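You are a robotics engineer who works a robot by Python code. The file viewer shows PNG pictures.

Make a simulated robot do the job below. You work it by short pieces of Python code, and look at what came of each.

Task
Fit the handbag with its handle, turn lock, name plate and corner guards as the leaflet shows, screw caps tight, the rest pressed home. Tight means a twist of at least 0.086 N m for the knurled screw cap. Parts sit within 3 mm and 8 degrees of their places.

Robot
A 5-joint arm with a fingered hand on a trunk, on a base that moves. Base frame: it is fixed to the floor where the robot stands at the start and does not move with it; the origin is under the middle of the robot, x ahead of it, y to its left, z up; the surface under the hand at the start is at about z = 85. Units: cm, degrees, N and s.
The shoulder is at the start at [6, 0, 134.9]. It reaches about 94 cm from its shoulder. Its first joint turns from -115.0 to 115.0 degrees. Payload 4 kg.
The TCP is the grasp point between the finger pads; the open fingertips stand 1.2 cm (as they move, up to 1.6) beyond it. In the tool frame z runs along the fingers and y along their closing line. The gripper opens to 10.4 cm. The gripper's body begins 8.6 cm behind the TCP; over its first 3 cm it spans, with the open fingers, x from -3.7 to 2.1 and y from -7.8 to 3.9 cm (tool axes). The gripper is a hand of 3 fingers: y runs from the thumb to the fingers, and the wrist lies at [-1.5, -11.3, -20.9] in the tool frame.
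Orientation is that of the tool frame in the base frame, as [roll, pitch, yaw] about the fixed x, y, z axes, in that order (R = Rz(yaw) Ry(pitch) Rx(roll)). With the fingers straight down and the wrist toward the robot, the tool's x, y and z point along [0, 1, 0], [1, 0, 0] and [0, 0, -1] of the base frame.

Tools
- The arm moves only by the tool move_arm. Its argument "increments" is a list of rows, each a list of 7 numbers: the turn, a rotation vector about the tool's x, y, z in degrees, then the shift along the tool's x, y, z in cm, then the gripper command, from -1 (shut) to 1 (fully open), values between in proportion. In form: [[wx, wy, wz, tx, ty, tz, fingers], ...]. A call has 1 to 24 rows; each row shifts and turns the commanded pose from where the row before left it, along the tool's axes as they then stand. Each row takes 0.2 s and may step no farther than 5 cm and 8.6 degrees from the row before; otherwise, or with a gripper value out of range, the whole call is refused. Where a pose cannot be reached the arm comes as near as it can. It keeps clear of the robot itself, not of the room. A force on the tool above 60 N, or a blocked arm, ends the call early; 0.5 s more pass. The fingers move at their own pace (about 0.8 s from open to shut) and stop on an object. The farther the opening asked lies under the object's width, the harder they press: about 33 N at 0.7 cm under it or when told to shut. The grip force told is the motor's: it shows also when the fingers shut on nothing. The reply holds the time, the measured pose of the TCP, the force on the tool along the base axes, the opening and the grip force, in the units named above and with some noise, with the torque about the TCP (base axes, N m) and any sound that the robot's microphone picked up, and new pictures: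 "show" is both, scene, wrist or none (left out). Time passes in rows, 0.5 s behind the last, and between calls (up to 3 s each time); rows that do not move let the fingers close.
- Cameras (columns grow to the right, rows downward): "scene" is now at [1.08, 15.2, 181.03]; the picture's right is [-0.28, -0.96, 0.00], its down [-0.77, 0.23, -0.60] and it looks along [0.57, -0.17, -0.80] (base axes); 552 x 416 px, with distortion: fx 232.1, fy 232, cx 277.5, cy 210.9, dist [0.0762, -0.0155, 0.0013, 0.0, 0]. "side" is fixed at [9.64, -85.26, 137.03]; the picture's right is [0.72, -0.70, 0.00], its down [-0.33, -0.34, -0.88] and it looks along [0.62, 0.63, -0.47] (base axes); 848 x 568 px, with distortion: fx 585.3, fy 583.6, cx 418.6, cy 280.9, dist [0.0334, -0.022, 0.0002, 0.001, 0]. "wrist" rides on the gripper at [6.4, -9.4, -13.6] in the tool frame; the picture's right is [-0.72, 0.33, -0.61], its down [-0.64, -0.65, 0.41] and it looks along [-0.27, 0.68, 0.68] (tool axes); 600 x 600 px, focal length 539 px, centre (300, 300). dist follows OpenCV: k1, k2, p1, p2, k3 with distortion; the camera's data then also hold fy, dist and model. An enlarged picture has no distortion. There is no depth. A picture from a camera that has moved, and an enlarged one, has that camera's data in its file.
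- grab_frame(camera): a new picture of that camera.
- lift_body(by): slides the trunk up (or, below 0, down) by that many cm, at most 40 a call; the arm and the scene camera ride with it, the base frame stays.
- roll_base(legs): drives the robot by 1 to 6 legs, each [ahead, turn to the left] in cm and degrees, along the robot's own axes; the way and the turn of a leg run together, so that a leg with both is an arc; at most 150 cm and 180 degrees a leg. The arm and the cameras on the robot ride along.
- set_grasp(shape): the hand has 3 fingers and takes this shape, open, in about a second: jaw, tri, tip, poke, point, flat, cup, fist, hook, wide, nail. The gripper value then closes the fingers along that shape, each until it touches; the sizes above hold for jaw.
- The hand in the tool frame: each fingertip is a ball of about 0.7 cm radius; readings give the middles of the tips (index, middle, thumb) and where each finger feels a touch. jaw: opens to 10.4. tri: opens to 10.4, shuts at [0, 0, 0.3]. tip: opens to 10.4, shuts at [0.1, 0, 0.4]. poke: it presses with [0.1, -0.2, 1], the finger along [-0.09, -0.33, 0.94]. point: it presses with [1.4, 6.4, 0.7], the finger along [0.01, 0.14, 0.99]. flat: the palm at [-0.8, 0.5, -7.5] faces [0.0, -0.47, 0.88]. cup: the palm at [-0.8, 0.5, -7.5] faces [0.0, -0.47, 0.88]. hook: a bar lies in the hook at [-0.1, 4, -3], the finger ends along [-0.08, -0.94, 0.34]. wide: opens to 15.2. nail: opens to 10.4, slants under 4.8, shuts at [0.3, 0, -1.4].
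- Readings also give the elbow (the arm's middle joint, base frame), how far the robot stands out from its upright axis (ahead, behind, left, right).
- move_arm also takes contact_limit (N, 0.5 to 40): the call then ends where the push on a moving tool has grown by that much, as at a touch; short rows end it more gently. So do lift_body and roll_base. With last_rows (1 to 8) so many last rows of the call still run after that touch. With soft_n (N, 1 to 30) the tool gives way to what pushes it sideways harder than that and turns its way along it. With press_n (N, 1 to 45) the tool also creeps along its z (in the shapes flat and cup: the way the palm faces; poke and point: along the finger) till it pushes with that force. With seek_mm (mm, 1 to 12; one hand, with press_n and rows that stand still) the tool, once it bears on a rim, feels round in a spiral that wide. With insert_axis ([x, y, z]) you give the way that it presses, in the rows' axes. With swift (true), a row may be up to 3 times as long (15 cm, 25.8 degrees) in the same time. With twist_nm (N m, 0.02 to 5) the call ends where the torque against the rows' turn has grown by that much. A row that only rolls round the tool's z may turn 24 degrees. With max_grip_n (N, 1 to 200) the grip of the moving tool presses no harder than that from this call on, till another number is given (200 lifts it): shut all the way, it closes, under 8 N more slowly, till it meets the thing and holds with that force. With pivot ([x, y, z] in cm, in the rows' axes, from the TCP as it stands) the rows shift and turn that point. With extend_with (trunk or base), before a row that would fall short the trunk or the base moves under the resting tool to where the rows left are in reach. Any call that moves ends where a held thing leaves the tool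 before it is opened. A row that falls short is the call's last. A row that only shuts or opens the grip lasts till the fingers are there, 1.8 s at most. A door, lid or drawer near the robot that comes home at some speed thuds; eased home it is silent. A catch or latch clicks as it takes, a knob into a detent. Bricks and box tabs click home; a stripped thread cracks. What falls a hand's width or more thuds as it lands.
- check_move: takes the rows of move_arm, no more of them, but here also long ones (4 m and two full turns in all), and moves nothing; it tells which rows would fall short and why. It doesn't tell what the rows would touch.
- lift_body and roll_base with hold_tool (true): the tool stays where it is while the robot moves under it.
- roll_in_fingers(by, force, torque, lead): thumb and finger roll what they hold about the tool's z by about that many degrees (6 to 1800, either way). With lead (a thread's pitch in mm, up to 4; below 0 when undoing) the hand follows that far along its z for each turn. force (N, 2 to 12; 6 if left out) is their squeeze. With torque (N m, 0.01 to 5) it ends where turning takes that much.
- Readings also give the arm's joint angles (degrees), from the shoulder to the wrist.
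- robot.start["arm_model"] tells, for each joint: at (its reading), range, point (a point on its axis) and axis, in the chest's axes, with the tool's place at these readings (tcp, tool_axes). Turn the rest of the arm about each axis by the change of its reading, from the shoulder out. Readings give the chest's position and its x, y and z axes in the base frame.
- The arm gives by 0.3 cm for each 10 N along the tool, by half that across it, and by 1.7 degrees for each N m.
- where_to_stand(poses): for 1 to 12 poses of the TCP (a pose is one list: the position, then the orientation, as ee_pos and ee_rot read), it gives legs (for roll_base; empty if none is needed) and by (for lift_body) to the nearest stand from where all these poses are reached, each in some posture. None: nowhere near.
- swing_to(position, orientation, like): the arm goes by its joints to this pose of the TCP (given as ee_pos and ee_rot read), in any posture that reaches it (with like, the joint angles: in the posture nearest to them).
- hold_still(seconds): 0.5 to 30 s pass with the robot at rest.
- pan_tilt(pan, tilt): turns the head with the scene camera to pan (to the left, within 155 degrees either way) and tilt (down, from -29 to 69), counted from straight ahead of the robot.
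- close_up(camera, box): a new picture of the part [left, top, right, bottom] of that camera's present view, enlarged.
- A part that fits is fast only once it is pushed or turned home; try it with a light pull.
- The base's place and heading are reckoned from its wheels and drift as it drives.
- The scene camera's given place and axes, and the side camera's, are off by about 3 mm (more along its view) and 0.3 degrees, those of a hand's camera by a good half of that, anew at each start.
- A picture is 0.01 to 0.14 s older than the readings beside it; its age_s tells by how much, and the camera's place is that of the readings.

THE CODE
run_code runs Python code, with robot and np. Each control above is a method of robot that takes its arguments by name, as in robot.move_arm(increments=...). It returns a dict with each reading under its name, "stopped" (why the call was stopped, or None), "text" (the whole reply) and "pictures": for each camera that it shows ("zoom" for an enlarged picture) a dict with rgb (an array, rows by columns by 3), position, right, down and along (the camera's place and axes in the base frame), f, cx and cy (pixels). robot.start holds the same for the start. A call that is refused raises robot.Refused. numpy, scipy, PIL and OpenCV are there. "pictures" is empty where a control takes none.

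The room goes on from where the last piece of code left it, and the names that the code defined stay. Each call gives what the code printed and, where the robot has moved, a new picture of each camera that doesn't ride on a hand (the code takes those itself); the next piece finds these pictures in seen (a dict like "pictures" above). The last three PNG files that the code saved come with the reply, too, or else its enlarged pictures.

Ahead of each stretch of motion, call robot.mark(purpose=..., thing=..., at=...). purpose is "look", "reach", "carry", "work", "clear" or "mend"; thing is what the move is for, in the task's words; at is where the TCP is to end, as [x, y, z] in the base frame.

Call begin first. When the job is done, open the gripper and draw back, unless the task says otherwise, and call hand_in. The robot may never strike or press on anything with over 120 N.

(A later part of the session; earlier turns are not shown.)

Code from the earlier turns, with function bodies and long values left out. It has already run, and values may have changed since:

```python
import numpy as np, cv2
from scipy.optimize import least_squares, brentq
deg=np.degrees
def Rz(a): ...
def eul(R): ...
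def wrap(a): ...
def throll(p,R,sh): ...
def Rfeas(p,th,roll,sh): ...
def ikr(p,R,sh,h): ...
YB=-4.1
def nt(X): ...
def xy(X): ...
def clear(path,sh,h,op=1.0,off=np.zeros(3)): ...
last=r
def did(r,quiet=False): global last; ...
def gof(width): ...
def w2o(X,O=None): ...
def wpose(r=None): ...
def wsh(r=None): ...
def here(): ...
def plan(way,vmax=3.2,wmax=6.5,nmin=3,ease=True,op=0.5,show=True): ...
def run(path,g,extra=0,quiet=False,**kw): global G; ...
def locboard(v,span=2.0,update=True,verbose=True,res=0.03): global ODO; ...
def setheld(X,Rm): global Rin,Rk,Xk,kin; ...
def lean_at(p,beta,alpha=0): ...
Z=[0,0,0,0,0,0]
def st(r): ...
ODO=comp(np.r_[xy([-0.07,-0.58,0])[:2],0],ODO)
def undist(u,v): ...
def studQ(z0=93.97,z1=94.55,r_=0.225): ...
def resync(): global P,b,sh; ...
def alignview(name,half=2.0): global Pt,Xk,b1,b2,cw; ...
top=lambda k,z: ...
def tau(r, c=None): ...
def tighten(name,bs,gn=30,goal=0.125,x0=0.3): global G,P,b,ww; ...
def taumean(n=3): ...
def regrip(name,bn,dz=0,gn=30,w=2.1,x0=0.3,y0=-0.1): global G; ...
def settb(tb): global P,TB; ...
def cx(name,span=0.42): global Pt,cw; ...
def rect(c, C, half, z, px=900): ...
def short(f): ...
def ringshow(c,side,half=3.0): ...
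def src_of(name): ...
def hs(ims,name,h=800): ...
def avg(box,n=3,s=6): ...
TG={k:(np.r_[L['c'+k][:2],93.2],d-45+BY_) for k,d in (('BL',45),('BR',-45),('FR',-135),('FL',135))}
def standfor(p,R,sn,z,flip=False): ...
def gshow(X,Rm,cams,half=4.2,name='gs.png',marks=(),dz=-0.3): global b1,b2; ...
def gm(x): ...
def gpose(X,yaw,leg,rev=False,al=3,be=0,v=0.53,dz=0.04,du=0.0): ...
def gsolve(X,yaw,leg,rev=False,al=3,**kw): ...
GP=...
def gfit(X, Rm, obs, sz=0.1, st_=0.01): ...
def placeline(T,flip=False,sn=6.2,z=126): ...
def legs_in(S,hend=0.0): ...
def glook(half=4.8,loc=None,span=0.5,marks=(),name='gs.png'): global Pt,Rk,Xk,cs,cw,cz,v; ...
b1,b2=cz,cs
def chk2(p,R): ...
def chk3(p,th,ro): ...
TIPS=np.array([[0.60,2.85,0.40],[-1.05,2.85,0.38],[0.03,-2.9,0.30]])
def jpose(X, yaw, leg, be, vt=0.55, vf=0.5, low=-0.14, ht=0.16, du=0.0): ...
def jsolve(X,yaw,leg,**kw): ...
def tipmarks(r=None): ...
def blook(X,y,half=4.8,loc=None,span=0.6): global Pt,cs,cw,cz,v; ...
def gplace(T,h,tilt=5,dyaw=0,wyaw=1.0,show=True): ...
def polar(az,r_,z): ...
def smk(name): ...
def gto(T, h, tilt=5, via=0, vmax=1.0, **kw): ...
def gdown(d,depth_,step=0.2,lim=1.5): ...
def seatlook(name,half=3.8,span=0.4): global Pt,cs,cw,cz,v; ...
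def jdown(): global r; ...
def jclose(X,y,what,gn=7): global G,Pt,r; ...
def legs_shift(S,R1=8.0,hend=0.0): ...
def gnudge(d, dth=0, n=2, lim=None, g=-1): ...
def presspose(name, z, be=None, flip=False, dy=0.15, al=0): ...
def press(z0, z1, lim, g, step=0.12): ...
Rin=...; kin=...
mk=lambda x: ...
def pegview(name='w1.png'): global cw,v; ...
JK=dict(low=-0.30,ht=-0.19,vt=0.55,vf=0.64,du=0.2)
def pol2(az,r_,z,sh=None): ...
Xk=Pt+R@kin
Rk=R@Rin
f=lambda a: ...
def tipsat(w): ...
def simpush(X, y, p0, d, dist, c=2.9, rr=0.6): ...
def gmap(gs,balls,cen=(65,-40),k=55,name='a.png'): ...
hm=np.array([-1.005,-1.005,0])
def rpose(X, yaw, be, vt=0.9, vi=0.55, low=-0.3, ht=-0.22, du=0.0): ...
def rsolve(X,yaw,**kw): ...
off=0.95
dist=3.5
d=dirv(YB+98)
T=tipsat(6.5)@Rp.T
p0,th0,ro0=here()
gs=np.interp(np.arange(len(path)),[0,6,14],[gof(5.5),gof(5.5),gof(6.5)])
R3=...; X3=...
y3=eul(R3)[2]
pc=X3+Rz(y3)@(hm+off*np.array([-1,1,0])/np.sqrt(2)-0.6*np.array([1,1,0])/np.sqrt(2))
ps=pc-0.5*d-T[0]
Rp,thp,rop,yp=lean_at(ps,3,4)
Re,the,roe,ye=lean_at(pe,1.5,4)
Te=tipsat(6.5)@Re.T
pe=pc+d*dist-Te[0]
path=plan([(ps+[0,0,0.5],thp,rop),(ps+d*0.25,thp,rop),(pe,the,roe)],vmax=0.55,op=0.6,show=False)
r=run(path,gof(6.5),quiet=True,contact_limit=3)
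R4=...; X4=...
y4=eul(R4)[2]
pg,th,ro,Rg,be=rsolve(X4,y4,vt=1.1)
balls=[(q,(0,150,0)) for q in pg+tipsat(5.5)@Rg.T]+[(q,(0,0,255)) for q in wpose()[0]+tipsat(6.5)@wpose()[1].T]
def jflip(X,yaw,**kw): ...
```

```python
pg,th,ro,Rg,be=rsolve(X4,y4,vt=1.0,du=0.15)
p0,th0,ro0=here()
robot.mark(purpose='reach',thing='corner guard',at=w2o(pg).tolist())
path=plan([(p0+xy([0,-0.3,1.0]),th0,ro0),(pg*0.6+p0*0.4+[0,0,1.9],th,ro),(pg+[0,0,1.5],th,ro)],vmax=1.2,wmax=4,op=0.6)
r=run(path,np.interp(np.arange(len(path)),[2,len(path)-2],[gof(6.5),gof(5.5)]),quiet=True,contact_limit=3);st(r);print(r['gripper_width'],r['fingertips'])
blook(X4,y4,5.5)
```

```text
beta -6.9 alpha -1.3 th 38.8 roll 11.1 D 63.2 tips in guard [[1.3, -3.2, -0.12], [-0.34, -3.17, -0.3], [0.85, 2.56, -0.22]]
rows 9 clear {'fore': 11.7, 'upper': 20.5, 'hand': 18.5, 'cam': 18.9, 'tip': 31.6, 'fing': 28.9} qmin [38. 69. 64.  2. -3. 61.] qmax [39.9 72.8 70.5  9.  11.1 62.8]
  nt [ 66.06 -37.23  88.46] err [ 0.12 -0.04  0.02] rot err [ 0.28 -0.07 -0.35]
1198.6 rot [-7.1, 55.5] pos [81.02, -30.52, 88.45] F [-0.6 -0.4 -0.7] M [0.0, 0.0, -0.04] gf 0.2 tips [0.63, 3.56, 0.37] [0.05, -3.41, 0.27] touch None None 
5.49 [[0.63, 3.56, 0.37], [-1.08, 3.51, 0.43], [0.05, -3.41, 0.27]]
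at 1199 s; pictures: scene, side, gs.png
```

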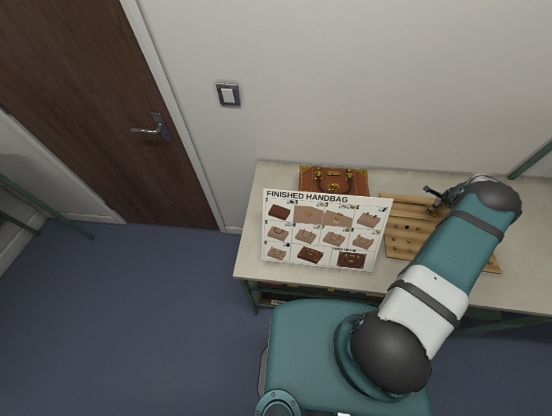

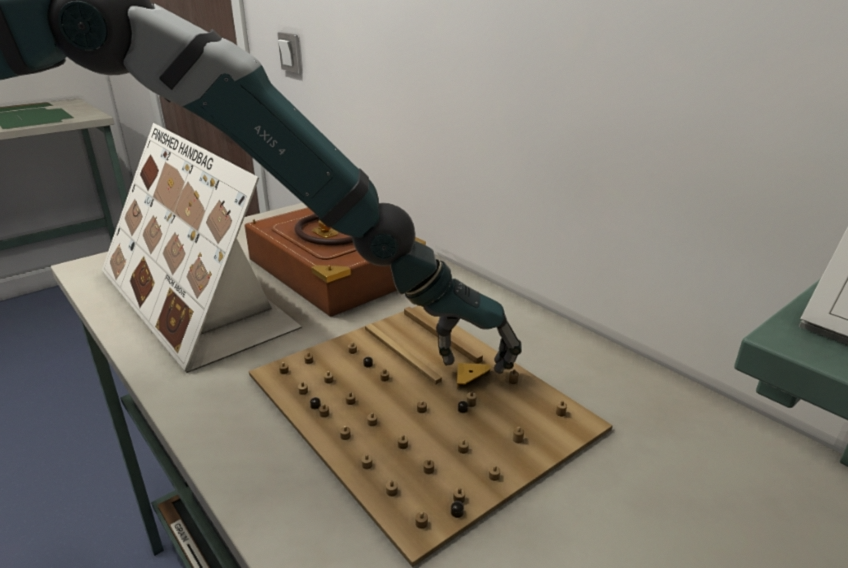

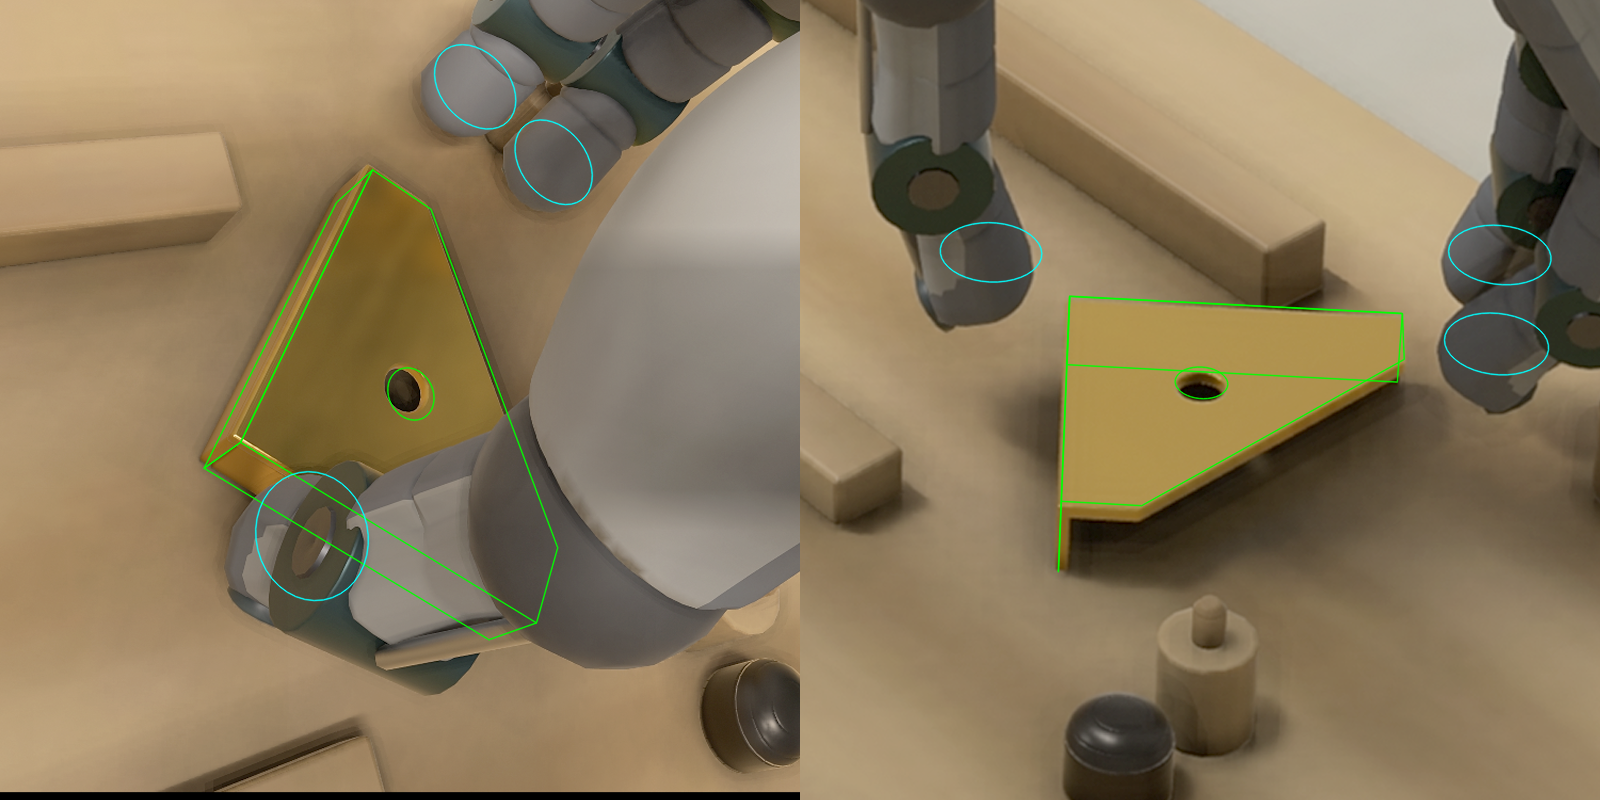

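```python
X4,R4=gfit(X4,Rz(y4),[(b1,{'c':(235,436),'cb':(200,461),'e2':(368,166),'k2':(428,207),'h':(406,390)})],sz=0.05);y4=eul(R4)[2];print(y4-YB)
pg,th,ro,Rg,be=rsolve(X4,y4,vt=1.0,vi=0.5,du=0.1)
jdown()
blook(X4,y4,5.0)
```

```text
gfit [-0.    0.   -0.02  0.02  0.02  0.   -0.   -0.01  0.   -0.01] moved [ 0.07  0.03 -0.02] rot [ 0.    0.   -0.44] -> [ 65.27 -37.43  86.78]
44.69386737347734
beta -6.9 alpha -1.3 th 38.8 roll 11.1 D 63.3 tips in guard [[1.35, -3.25, -0.12], [-0.29, -3.23, -0.3], [0.85, 2.51, -0.22]]
STOPPED stopped in row 6: the force on the tool changed by as much as was asked; the commanded pose now lies on the row's line, as far along as the tool got
  nt [ 65.9  -37.18  87.05] err [-0.17 -0.01  0.3 ] rot err [-0.27 -0.07  0.1 ]
1200.4 rot [-6.8, 56.0] pos [80.88, -30.54, 87.05] F [-1.2  1.7  1.5] M [-0.04, -0.04, -0.01] gf 0.1 tips [0.63, 3.56, 0.37] [0.03, -3.61, 0.26] touch [None, [-1.17, 5.04, -0.11], None] stopped in row 6: the force on the tool changed by as much as was asked; the commanded pose now lies on the row's line, as far along as the tool got 
[[0.63, 3.56, 0.37], [-1.08, 3.51, 0.43], [0.03, -3.61, 0.26]] z 0.12494828459146845
at 1200 s; pictures: scene, side, gs.png
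```

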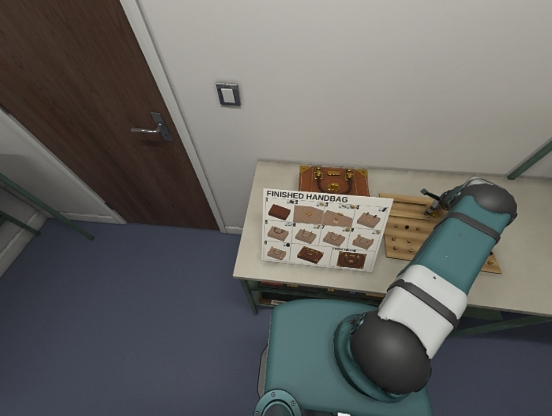

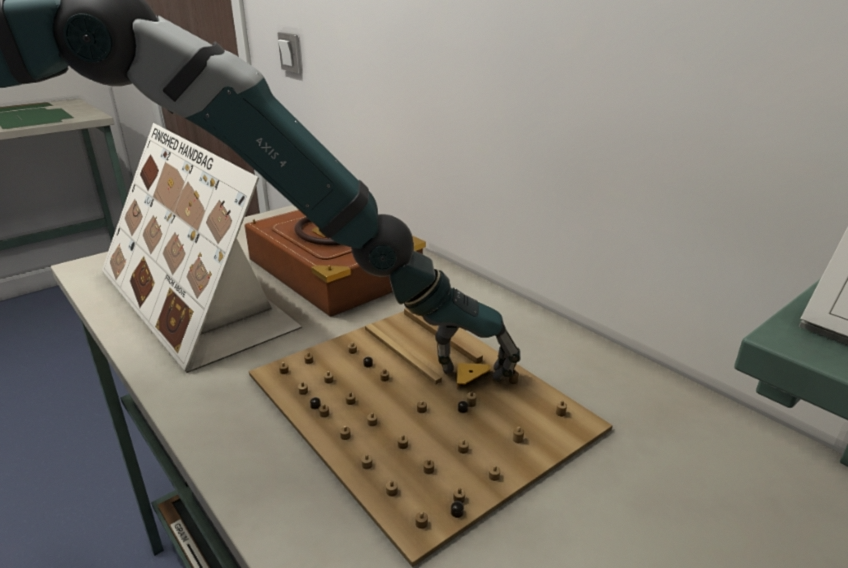

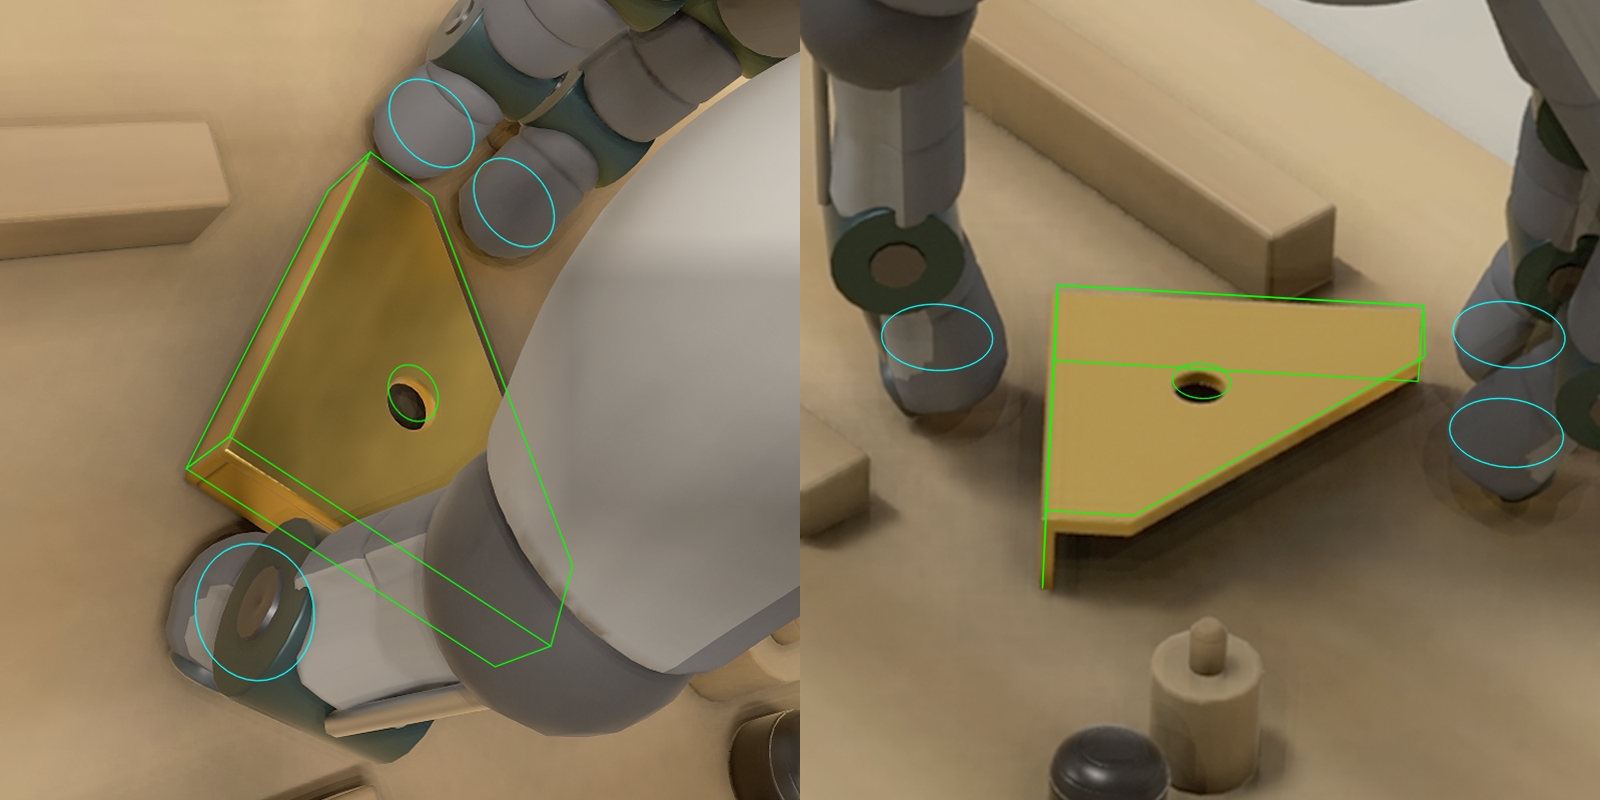

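```python
X4,R4=gfit(X4,Rz(y4),[(b1,{'c':(227,449),'cb':(186,481),'e2':(365,160),'k2':(428,203),'h':(411,403)})],sz=0.05);y4=eul(R4)[2];print(y4-YB)
p,R=wpose();print(((p+np.array(last['fingertips'])@R.T-X4)@Rz(y4)).round(2))
pg,th,ro,Rg,be=rsolve(X4,y4,vt=1.0,vi=0.5,du=0.1);print(nt(pg-p))
sh=wsh()[0];dd=(pg-p)*[1,1,0]
pts=[(q,Rfeas(q,th,ro,sh)) for q in [p+dd+[0,0,z] for z in (0,0,-0.1,-0.2,-0.3,-0.38)]]
r=run(pts,gof(5.05),quiet=True,contact_limit=1.7);st(r)
p,R=wpose();print(((p+np.array(last['fingertips'])@R.T-X4)@Rz(y4)).round(2))
```

```text
gfit [ 0.01  0.01 -0.02  0.    0.   -0.01  0.01  0.01  0.   -0.02] moved [-0.11  0.06 -0.01] rot [0.  0.  0.8] -> [ 65.16 -37.37  86.77]
45.49114258807204
[[ 1.24 -3.98  0.08]
 [-0.45 -3.9  -0.18]
 [ 0.8   3.2  -0.07]]
beta -6.3 alpha -1.2 th 38.6 roll 10.1 D 63.3 tips in guard [[1.35, -3.25, -0.14], [-0.29, -3.23, -0.3], [0.85, 2.51, -0.22]]
[ 0.06  0.08 -0.14]
STOPPED stopped in row 5: the force on the tool changed by as much as was asked; the commanded pose now lies on the row's line, as far along as the tool got
  nt [ 66.06 -37.19  87.07] err [ 0.1  -0.08  0.41] rot err [-0.12 -0.02  0.05]
1201.9 rot [-6.2, 56.7] pos [81.07, -30.52, 87.08] F [ 0.2 -0.6  1.3] M [-0.03, -0.06, 0.06] gf 0.1 tips [0.58, 3.25, 0.42] [-0.01, -3.38, 0.33] touch [None, [-1.07, 5.09, -0.07], None] stopped in row 5: the force on the tool changed by as much as was asked; the commanded pose now lies on the row's line, as far along as the tool got 
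[[ 1.34 -3.78  0.02]
 [-0.42 -3.68 -0.2 ]
 [ 0.82  2.86 -0.1 ]]
at 1202 s; pictures: scene, side
```

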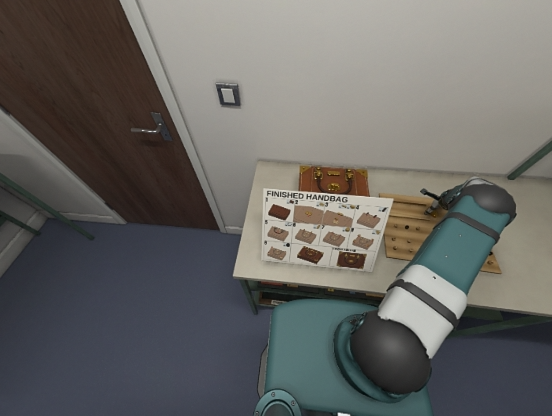

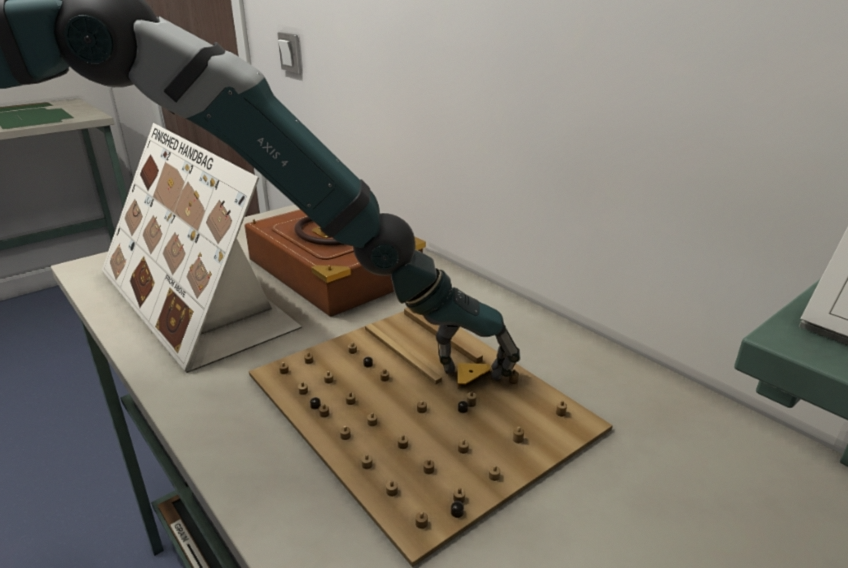

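```python
p,R=wpose();dd=-R[:,1]*[1,1,0]*0.62
pts=[(q,Rfeas(q,th,ro,sh)) for q in [p+dd*0.6+[0,0,0.03]]+[p+dd+[0,0,z] for z in (0.03,-0.08,-0.18,-0.27,-0.35)]]
r=run(pts,gof(5.05),quiet=True,contact_limit=1.9);st(r)
p,R=wpose();print(((p+np.array(last['fingertips'])@R.T-X4)@Rz(y4)).round(2))
blook(X4,y4,5.0)
```

```text
STOPPED stopped in row 4: the force on the tool changed by as much as was asked; the commanded pose now lies on the row's line, as far along as the tool got
  nt [ 65.55 -36.67  87.06] err [-0.08  0.08  0.33] rot err [ 0.   -0.01 -0.  ]
1203.3 rot [-6.3, 56.7] pos [80.4, -30.11, 87.08] F [-0.1  0.4  0.6] M [0.03, 0.0, -0.02] gf 0.1 tips [0.53, 3.32, 0.42] [-0.01, -3.38, 0.33] touch [None, [-1.48, 3.13, 1.09], None] stopped in row 4: the force on the tool changed by as much as was asked; the commanded pose now lies on the row's line, as far along as the tool got 
[[ 1.31 -3.11 -0.  ]
 [-0.41 -2.95 -0.23]
 [ 0.83  3.59 -0.11]]
at 1203 s; pictures: scene, side, gs.png
```

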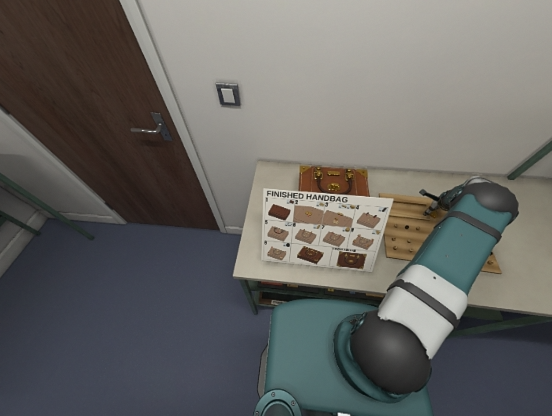

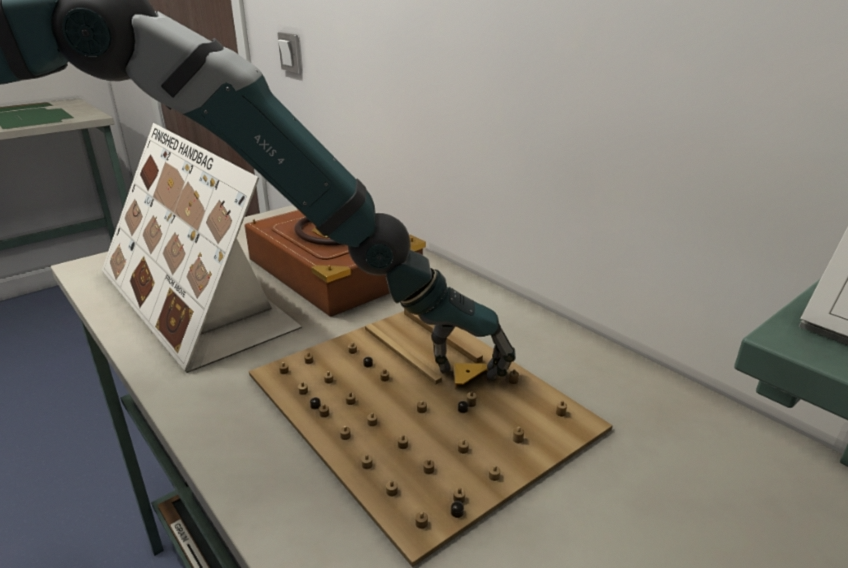

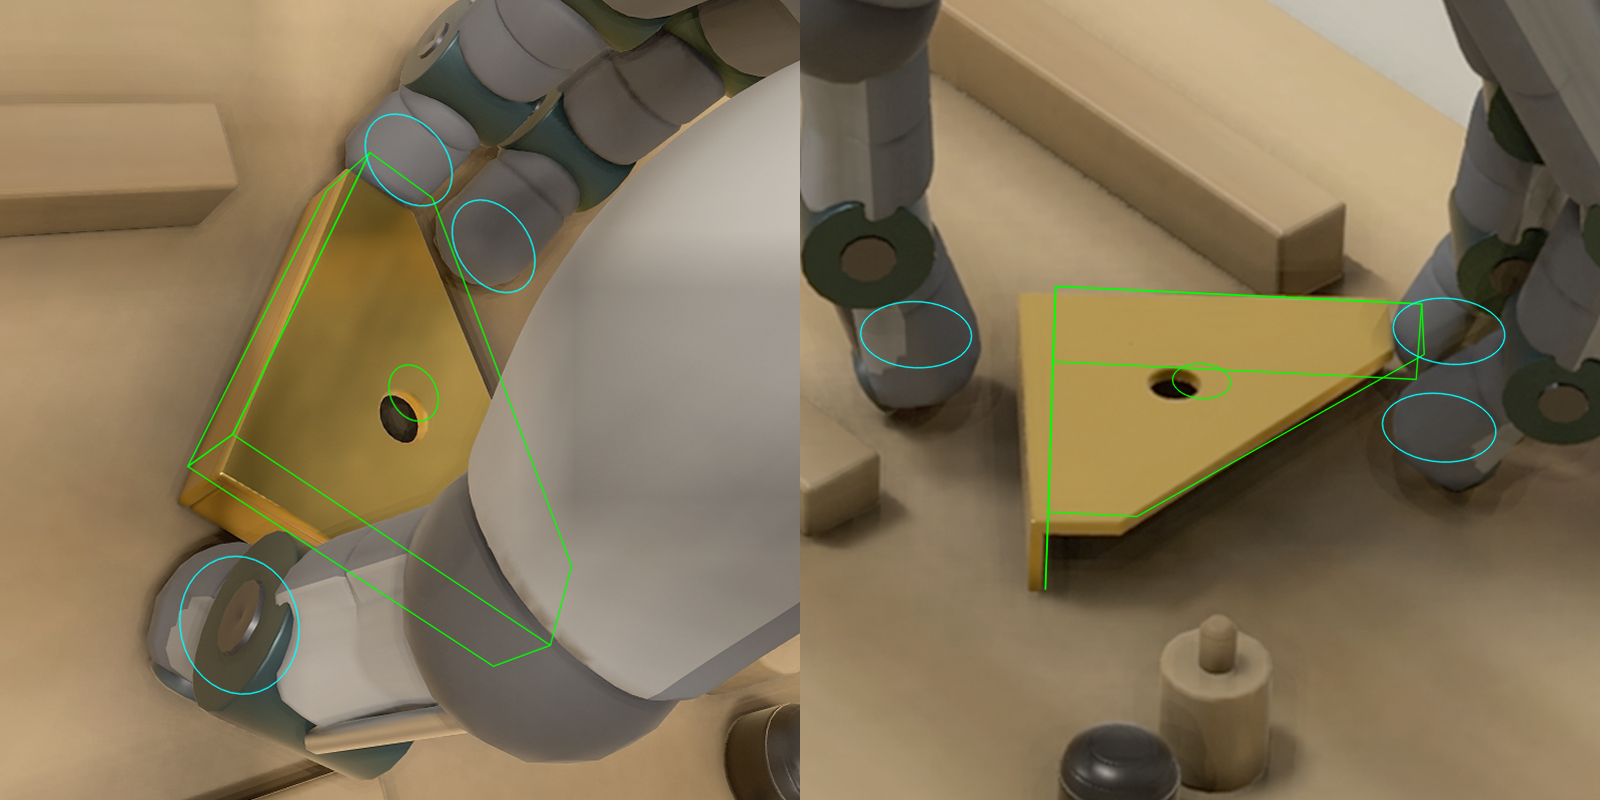

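```python
X4,R4=gfit(X4,Rz(y4),[(b1,{'c':(221,473),'cb':(179,502),'e2':(347,171),'k2':(412,211),'h':(404,416)})],sz=0.05);y4=eul(R4)[2];print(y4-YB)
r=did(robot.move_arm(increments=[Z+[gof(4.6)],Z+[-1]],max_grip_n=7),True);G=-1;st(r);print(r['gripper_width'],r['fingertips'])
blook(X4,y4,5.0)
```

```text
gfit [ 0.02 -0.   -0.02  0.02  0.   -0.02  0.01  0.01 -0.01 -0.01] moved [-0.25  0.25 -0.01] rot [-0.    0.    3.25] -> [ 64.91 -37.12  86.76]
48.73956111281699
1204.4 rot [-6.3, 56.7] pos [80.41, -30.12, 87.08] F [ 0.  -0.   0.6] M [-0.01, 0.03, -0.01] gf 7.1 tips [0.57, 2.95, 0.38] [-0.11, -2.77, 0.33] touch [[0.56, 2.55, 0.38], None, [0.04, -2.24, 0.41]] None 
4.05 [[0.57, 2.95, 0.38], [-1.17, 2.56, 0.5], [-0.11, -2.77, 0.33]]
at 1204 s; pictures: scene, side, gs.png
```

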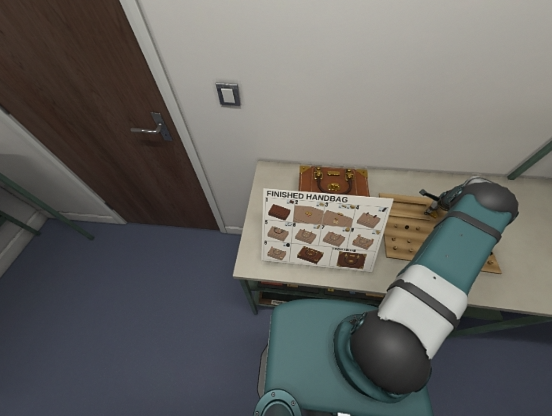

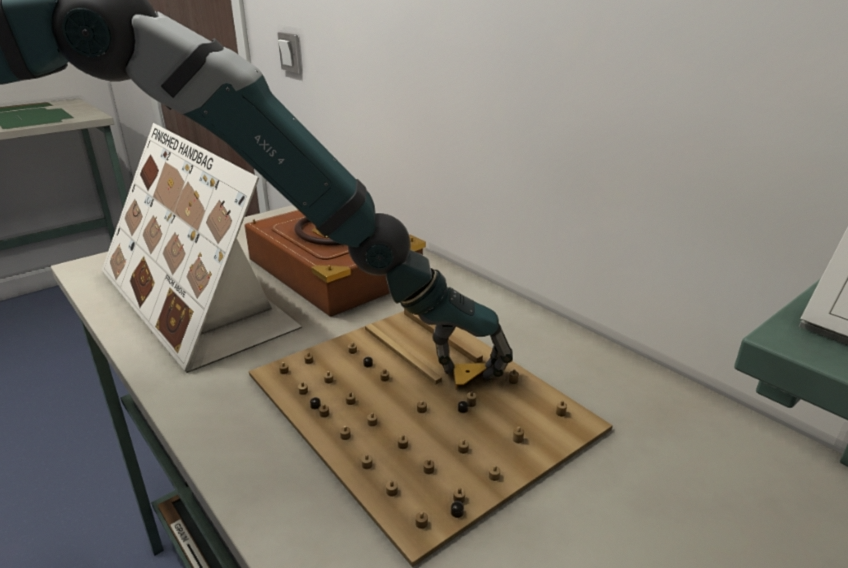

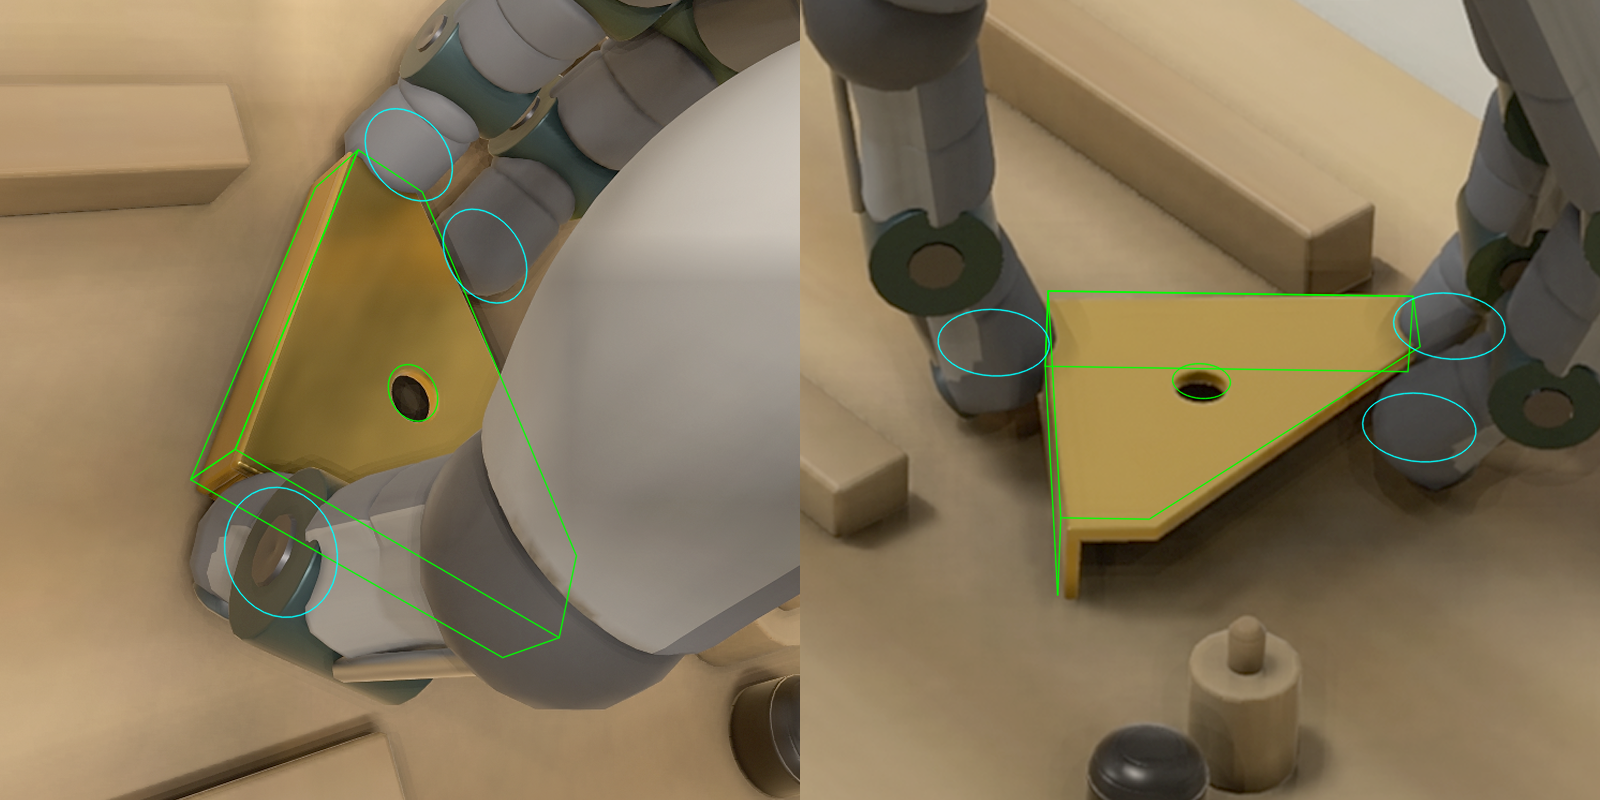

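```python
X4,R4=gfit(X4,Rz(y4),[(b1,{'c':(239,463),'cb':(197,490),'e2':(350,153),'k2':(418,196),'h':(413,394)})],sz=0.05);y4=eul(R4)[2];print(y4-YB)
p,R=wpose();Tg=((p+np.array(last['fingertips'])@R.T-X4)@Rz(y4));print(Tg.round(2),'gap',-(Tg[1,0]+Tg[1,1]+2.01)/np.sqrt(2))
r=did(robot.move_arm(increments=[Z+[-1]],max_grip_n=11),True);G=-1;st(r);print(r['gripper_width'],r['fingertips'])
blook(X4,y4,5.0)
```

```text
gfit [ 0.01 -0.02 -0.03  0.02  0.02 -0.   -0.02 -0.04  0.02  0.03] moved [-0.05 -0.02 -0.02] rot [-0.    0.    2.15] -> [ 64.86 -37.14  86.74]
50.88460681212338
[[ 1.09 -3.25  0.07]
 [-0.58 -2.69 -0.25]
 [ 1.01  2.51 -0.07]] gap 0.8870015716829157
1204.9 rot [-6.3, 56.7] pos [80.41, -30.11, 87.06] F [-0.   0.   0.4] M [0.02, -0.04, -0.02] gf 10.6 tips [0.66, 2.95, 0.38] [-0.03, -2.74, 0.31] touch [[0.69, 2.49, 0.39], [-0.73, 1.78, 0.33], [0.02, -2.17, 0.28]] None 
3.88 [[0.66, 2.95, 0.38], [-1.13, 2.33, 0.28], [-0.03, -2.74, 0.31]]
at 1205 s; pictures: scene, side, gs.png
```

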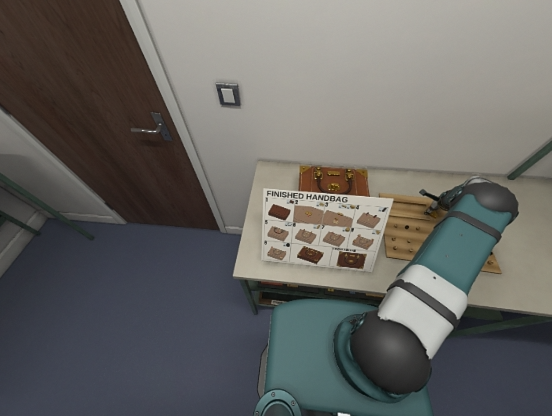

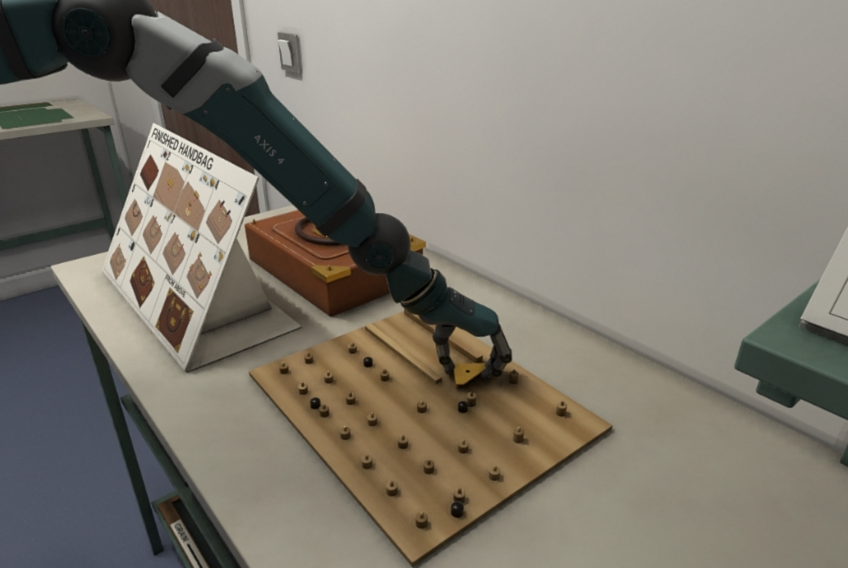

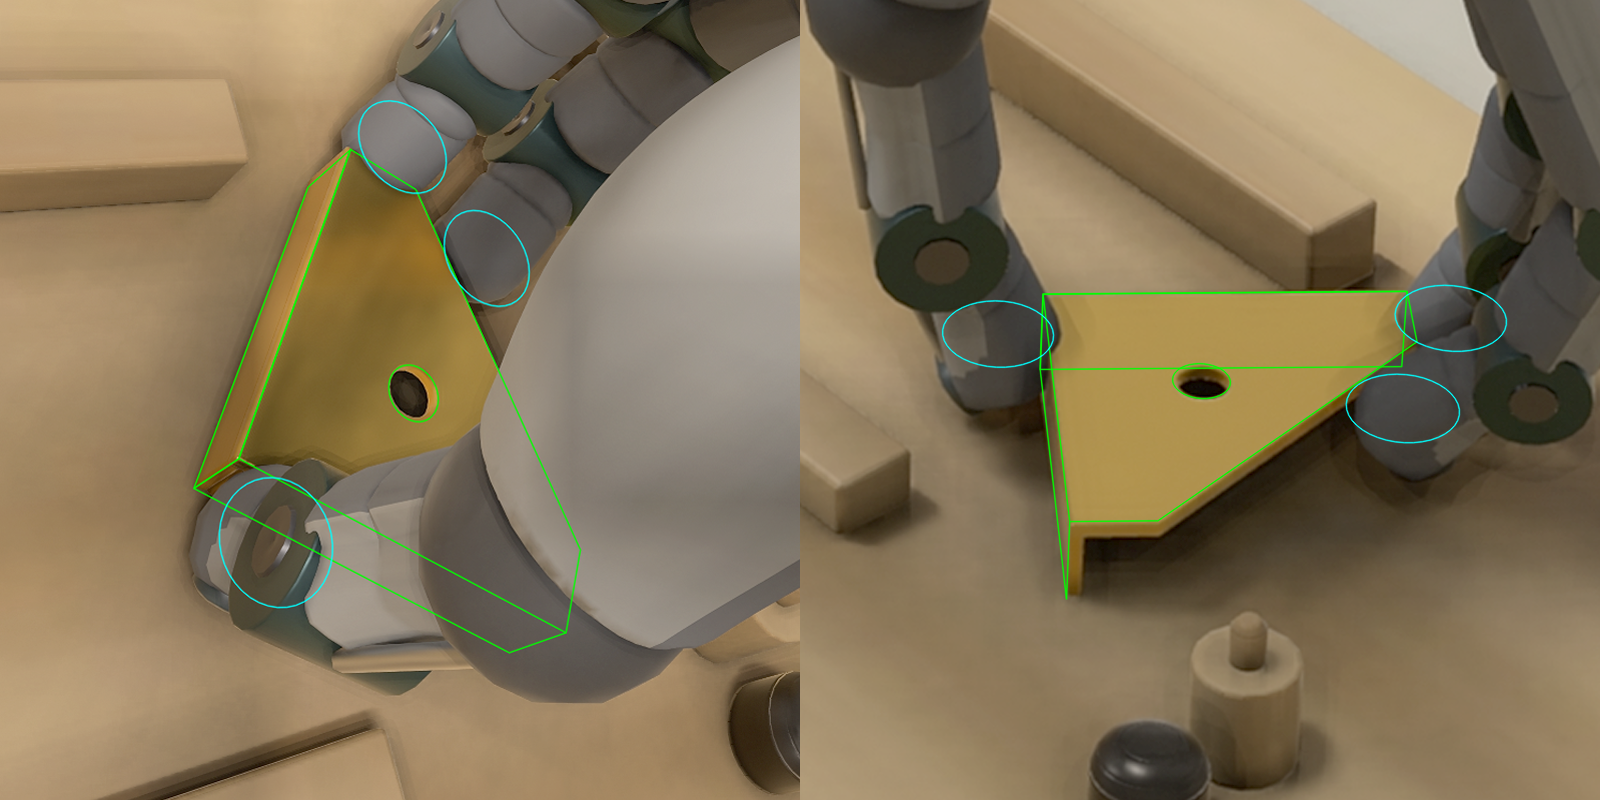

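```python
Pt=wpose()[0];setheld(X4,Rz(y4))
XS=xy([35.0,-27.0,86.18])
robot.mark(purpose='carry',thing='corner guard',at=w2o(XS).tolist())
p0,th0,ro0=here()
r=run(plan([(p0+[0,0,1.2],th0,ro0)],vmax=0.6,show=False),-1,quiet=True);st(r);print(r['gripper_width'],r['fingertips'])
glook()
```

```text
nt [ 65.62 -36.65  88.24] err [ 0.06  0.02 -0.01] rot err [-0.04 -0.02 -0.01]
1205.8 rot [-6.3, 56.7] pos [80.48, -30.02, 88.27] F [ 0.   0.7 -1.5] M [-0.03, -0.03, 0.02] gf 11.6 tips [0.65, 3.02, 0.45] [-0.03, -2.74, 0.31] touch [[0.56, 2.49, 0.43], [-0.69, 1.85, 0.33], [0.02, -2.21, 0.27]] None 
3.84 [[0.65, 3.02, 0.45], [-1.13, 2.33, 0.28], [-0.03, -2.74, 0.31]]
guard at [ 64.93 -37.11  87.93] [-0.   0.  50.9]
at 1206 s; pictures: scene, side, gs.png
```

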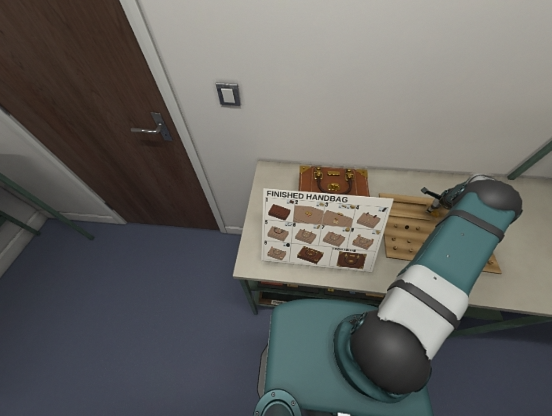

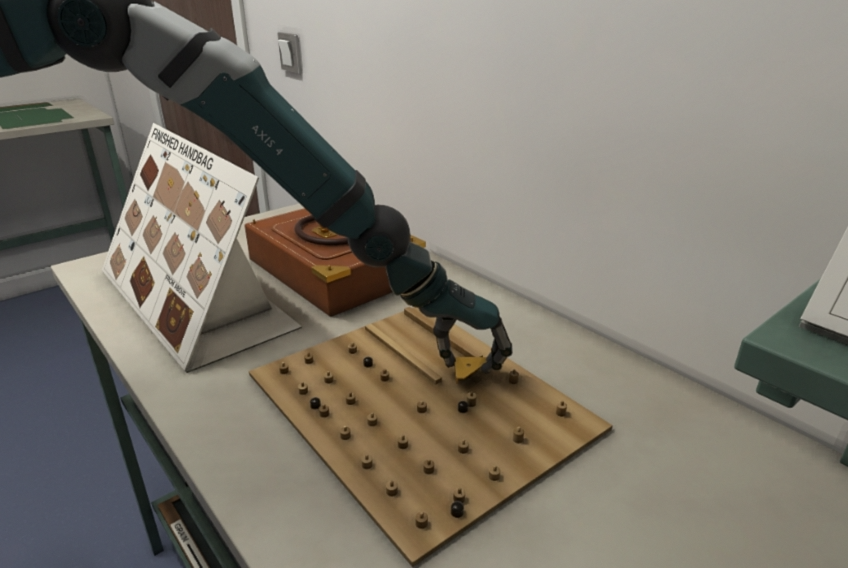

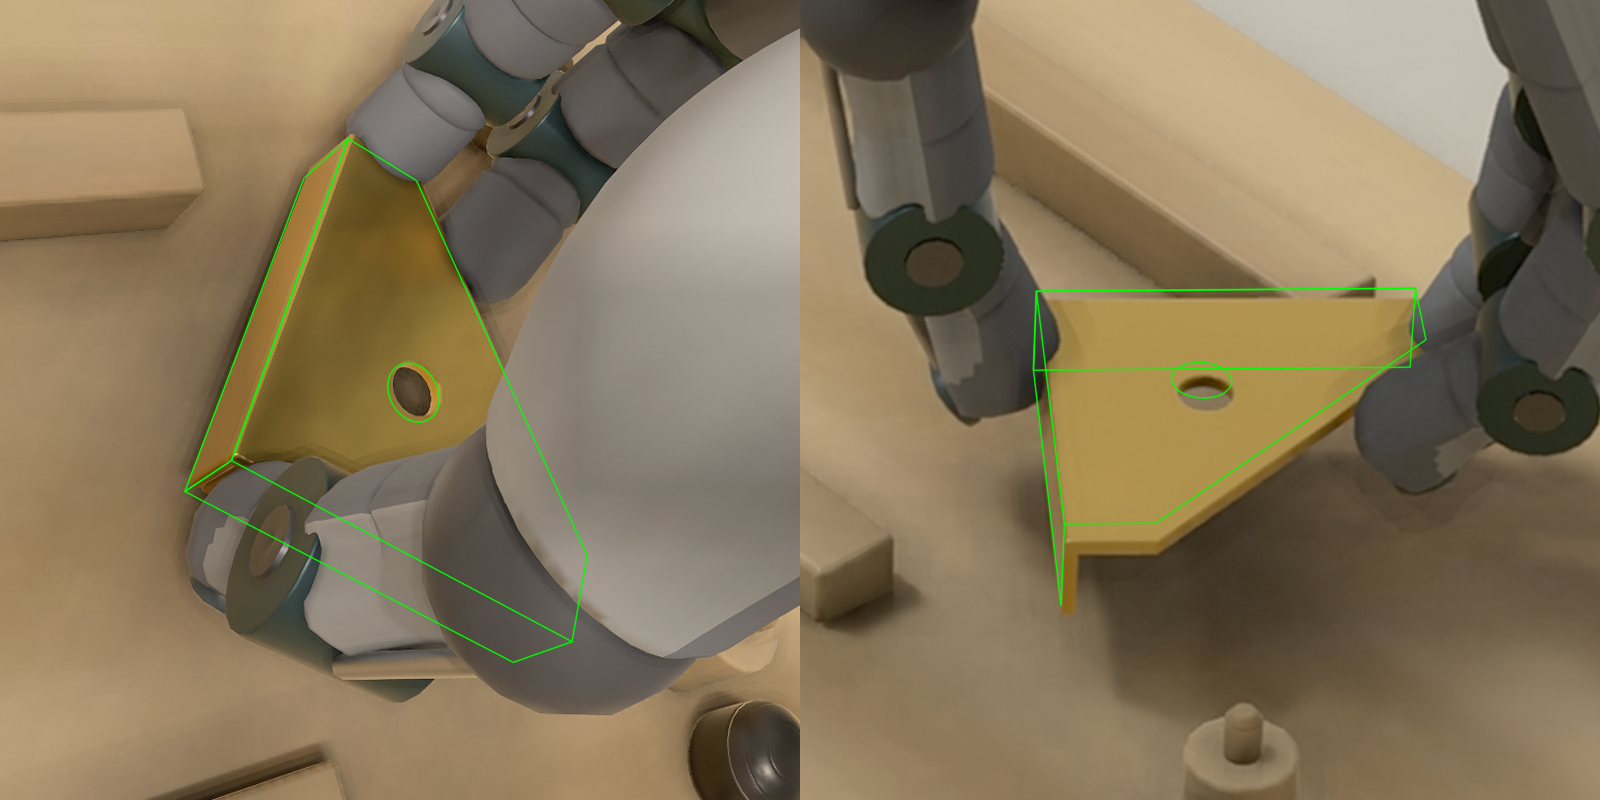

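```python
Xh,Rh=gfit(Xk,Rk,[(b1,{'c':(237,455),'cb':(194,487),'e2':(351,135),'h':(414,390)}),(b2,{'c':(242,298),'e2':(617,298),'k1':(359,540),'e1':(266,543),'e1b':(263,612),'h':(405,392)})],sz=0.3,st_=4)
setheld(Xh,Rh);print(kin,eul(Rh)-[0,0,YB])
print(nt(wsh()[0]),ODO)
SB=xy([6.05,4.55,125.9])
def jfl(X,yaw,S,**kw):
    be=brentq(lambda be:throll(*jpose(X,yaw,2,be,**kw)[:2],S)[2],-30,30);p,R,al=jpose(X,yaw,2,be,**kw);th,ro,_=throll(p,R,S);return p,th,ro,R,be
for vf in (0.45,0.5,0.55,0.6):
    o=jfl(*TG['FL'],SB,**dict(JK,vf=vf));print(vf,np.round(o[1:3],1),round(o[4],1))
JF=dict(JK,vf=0.5)
XS=xy([35.0,-30.0,86.18]);S=wsh()[0]
yS=brentq(lambda y:jfl(XS,y,S,**JF)[2]+170.6,YB+10,YB+23.5) if False else None
for y in range(14,30,2):
    o=jfl(XS,YB+y,S,**JF);print(y,np.round(o[1:3],1),round(o[4],1),ikr(o[0],o[3],*wsh())['q'].round(0),clear([(o[0],o[3])],*wsh(),0.5))
```

```text
gfit [-0.    0.02 -0.09  0.    0.01  0.06  0.    0.04  0.   -0.03  0.06 -0.01  0.01 -0.    0.02 -0.04 -0.    0.08  0.02 -0.01] moved [ 0.01 -0.09 -0.11] rot [ 1.91 -0.75 -0.38] -> [ 64.93 -37.21  87.81]
[-0.92 -0.1   0.33] [ 0.59 -1.95 50.49]
[  6.78   5.1  125.91] [ -6.37   9.68 -15.86]
0.45 [ -38.1 -170.7] -5.7
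0.5 [ -38.  -171.4] -5.3
0.55 [ -37.9 -172.1] -4.8
0.6 [ -37.7 -172.8] -4.4
14 [ -42.5 -155.5] -16.3 [  47.   76.   64.   83. -156.] {'fore': 17.8, 'upper': 22.7, 'hand': 17.0, 'cam': 27.9, 'tip': 16.3, 'fing': 14.3}
16 [ -41.5 -158.3] -14.2 [  47.   75.   65.   81. -158.] {'fore': 18.0, 'upper': 23.2, 'hand': 16.9, 'cam': 27.9, 'tip': 16.3, 'fing': 14.4}
18 [ -40.6 -161. ] -12.2 [  47.   74.   67.   79. -161.] {'fore': 18.1, 'upper': 23.7, 'hand': 16.9, 'cam': 27.9, 'tip': 16.3, 'fing': 14.4}
20 [ -39.8 -163.8] -10.3 [  48.   73.   69.   78. -164.] {'fore': 18.2, 'upper': 24.1, 'hand': 16.9, 'cam': 27.9, 'tip': 16.3, 'fing': 14.5}
22 [ -39.1 -166.5] -8.4 [  48.   72.   70.   77. -167.] {'fore': 18.4, 'upper': 24.5, 'hand': 16.9, 'cam': 27.9, 'tip': 16.3, 'fing': 14.5}
24 [ -38.4 -169.3] -6.6 [  48.   72.   71.   75. -169.] {'fore': 18.5, 'upper': 24.9, 'hand': 16.9, 'cam': 28.0, 'tip': 16.3, 'fing': 14.6}
26 [ -37.9 -172. ] -4.9 [  48.   71.   73.   74. -172.] {'fore': 18.7, 'upper': 25.2, 'hand': 16.9, 'cam': 28.0, 'tip': 16.3, 'fing': 14.7}
28 [ -37.4 -174.8] -3.2 [  48.   70.   74.   74. -175.] {'fore': 18.9, 'upper': 25.5, 'hand': 17.0, 'cam': 28.1, 'tip': 16.3, 'fing': 14.8}
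at 1206 s; pictures: none, as the robot has not moved
```

```python
def setpose(X,yaw,al=0.0):
    # lean that gives the held guard this heading, its leg along the closing line level
    sh=wsh()[0];p0,th0,ro0=here()
    def f(x):
        p=X.copy()
        for i in range(3): R=Rfeas(p,x[0],x[1],sh);p=X-R@kin
        M=R@Rin;return [wrap(deg(np.arctan2(M[1,1],M[0,1]))-90-yaw),deg(np.arcsin(M[2,1]))-al],p,R
    s=least_squares(lambda x:f(x)[0],[th0,ro0]);_,p,R=f(s.x);return p,s.x[0],s.x[1],R
p,th,ro,R=setpose(XS,YB+24.5);M=R@Rin
print(th,ro,'beta',-deg(np.arcsin(R[2,0])),eul(M)-[0,0,YB],ikr(p,R,*wsh())['q'])
print({k:round((XS+M@GP[k])[2]-85,2) for k in ('cb','e1b','e2b')},((p+np.array(last['fingertips'])@R.T)[:,2]-85).round(2))
```

```text
40.22179673573746 22.2870998060454 beta -14.175815766919348 [ 0.   -9.82 24.5 ] [ 54.15  55.29 127.07 -42.55  22.29]
{'cb': np.float64(0.33), 'e1b': np.float64(-0.46), 'e2b': np.float64(0.33)} [1.5  1.22 1.37]
at 1206 s; pictures: none, as the robot has not moved
```

```python
robot.mark(purpose='carry',thing='corner guard',at=w2o(p).tolist())
p0,th0,ro0=here()
q1=p0*0.88+p*0.12;q1[2]=90.9;q2=p0*0.3+p*0.7;q2[2]=91.0;q3=p+(p0-p)*[0.03,0.03,0]+[0,0,2.6]
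path=plan([(p0+[0,0,1.6],th0,ro0),(q1,th0,ro0),(q2,(th0+th)/2,(ro0+ro)/2),(q3,th,ro),(p+[0,0,1.0],th,ro)],vmax=2.6)
print(np.array([np.r_[nt(q+R_@kin+R_@Rin@GP['e1b'])] for q,R_ in path]).round(1))
r=run(path,-1,quiet=True);st(r);print(r['gripper_width'],r['fingertips'])
glook()
```

```text
rows 15 clear {'fore': 11.9, 'upper': 21.5, 'hand': 14.7, 'cam': 9.6, 'tip': 16.4, 'fing': 15.2} qmin [ 37.  49.  67. -42.  10.  37.] qmax [ 54.2  70.6 128.4   4.   22.3  62.1]
[[ 61.7 -38.1  87.7]
 [ 61.  -37.9  88.7]
 [ 58.1 -37.2  89.2]
 [ 55.7 -36.6  89.2]
 [ 53.2 -35.9  89.2]
 [ 50.7 -35.3  89.2]
 [ 48.3 -34.5  89.2]
 [ 45.8 -33.8  89.2]
 [ 43.4 -33.1  89.1]
 [ 40.9 -32.3  89.1]
 [ 38.4 -31.5  88.9]
 [ 35.8 -30.6  88.3]
 [ 33.6 -29.9  87.6]
 [ 32.4 -29.5  86.6]
 [ 31.9 -29.4  85.5]]
  nt [ 35.81 -29.91  87.89] err [ 0.01 -0.09  0.17] rot err [0.15 0.28 0.03]
1209.4 rot [-13.9, 30.7] pos [50.03, -29.55, 87.91] F [-0.1  0.2 -0.3] M [0.02, -0.01, 0.03] gf 10.9 tips [0.65, 3.02, 0.45] [0.13, -2.72, 0.25] touch [[0.47, 2.51, 0.34], [-0.72, 1.8, 0.36], [0.09, -2.17, 0.35]] None 
3.7 [[0.65, 3.02, 0.45], [-1.13, 2.33, 0.28], [0.13, -2.72, 0.25]]
guard at [ 35.01 -30.09  87.35] [ 0.2 -9.6 24.5]
at 1209 s; pictures: scene, side, gs.png
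```

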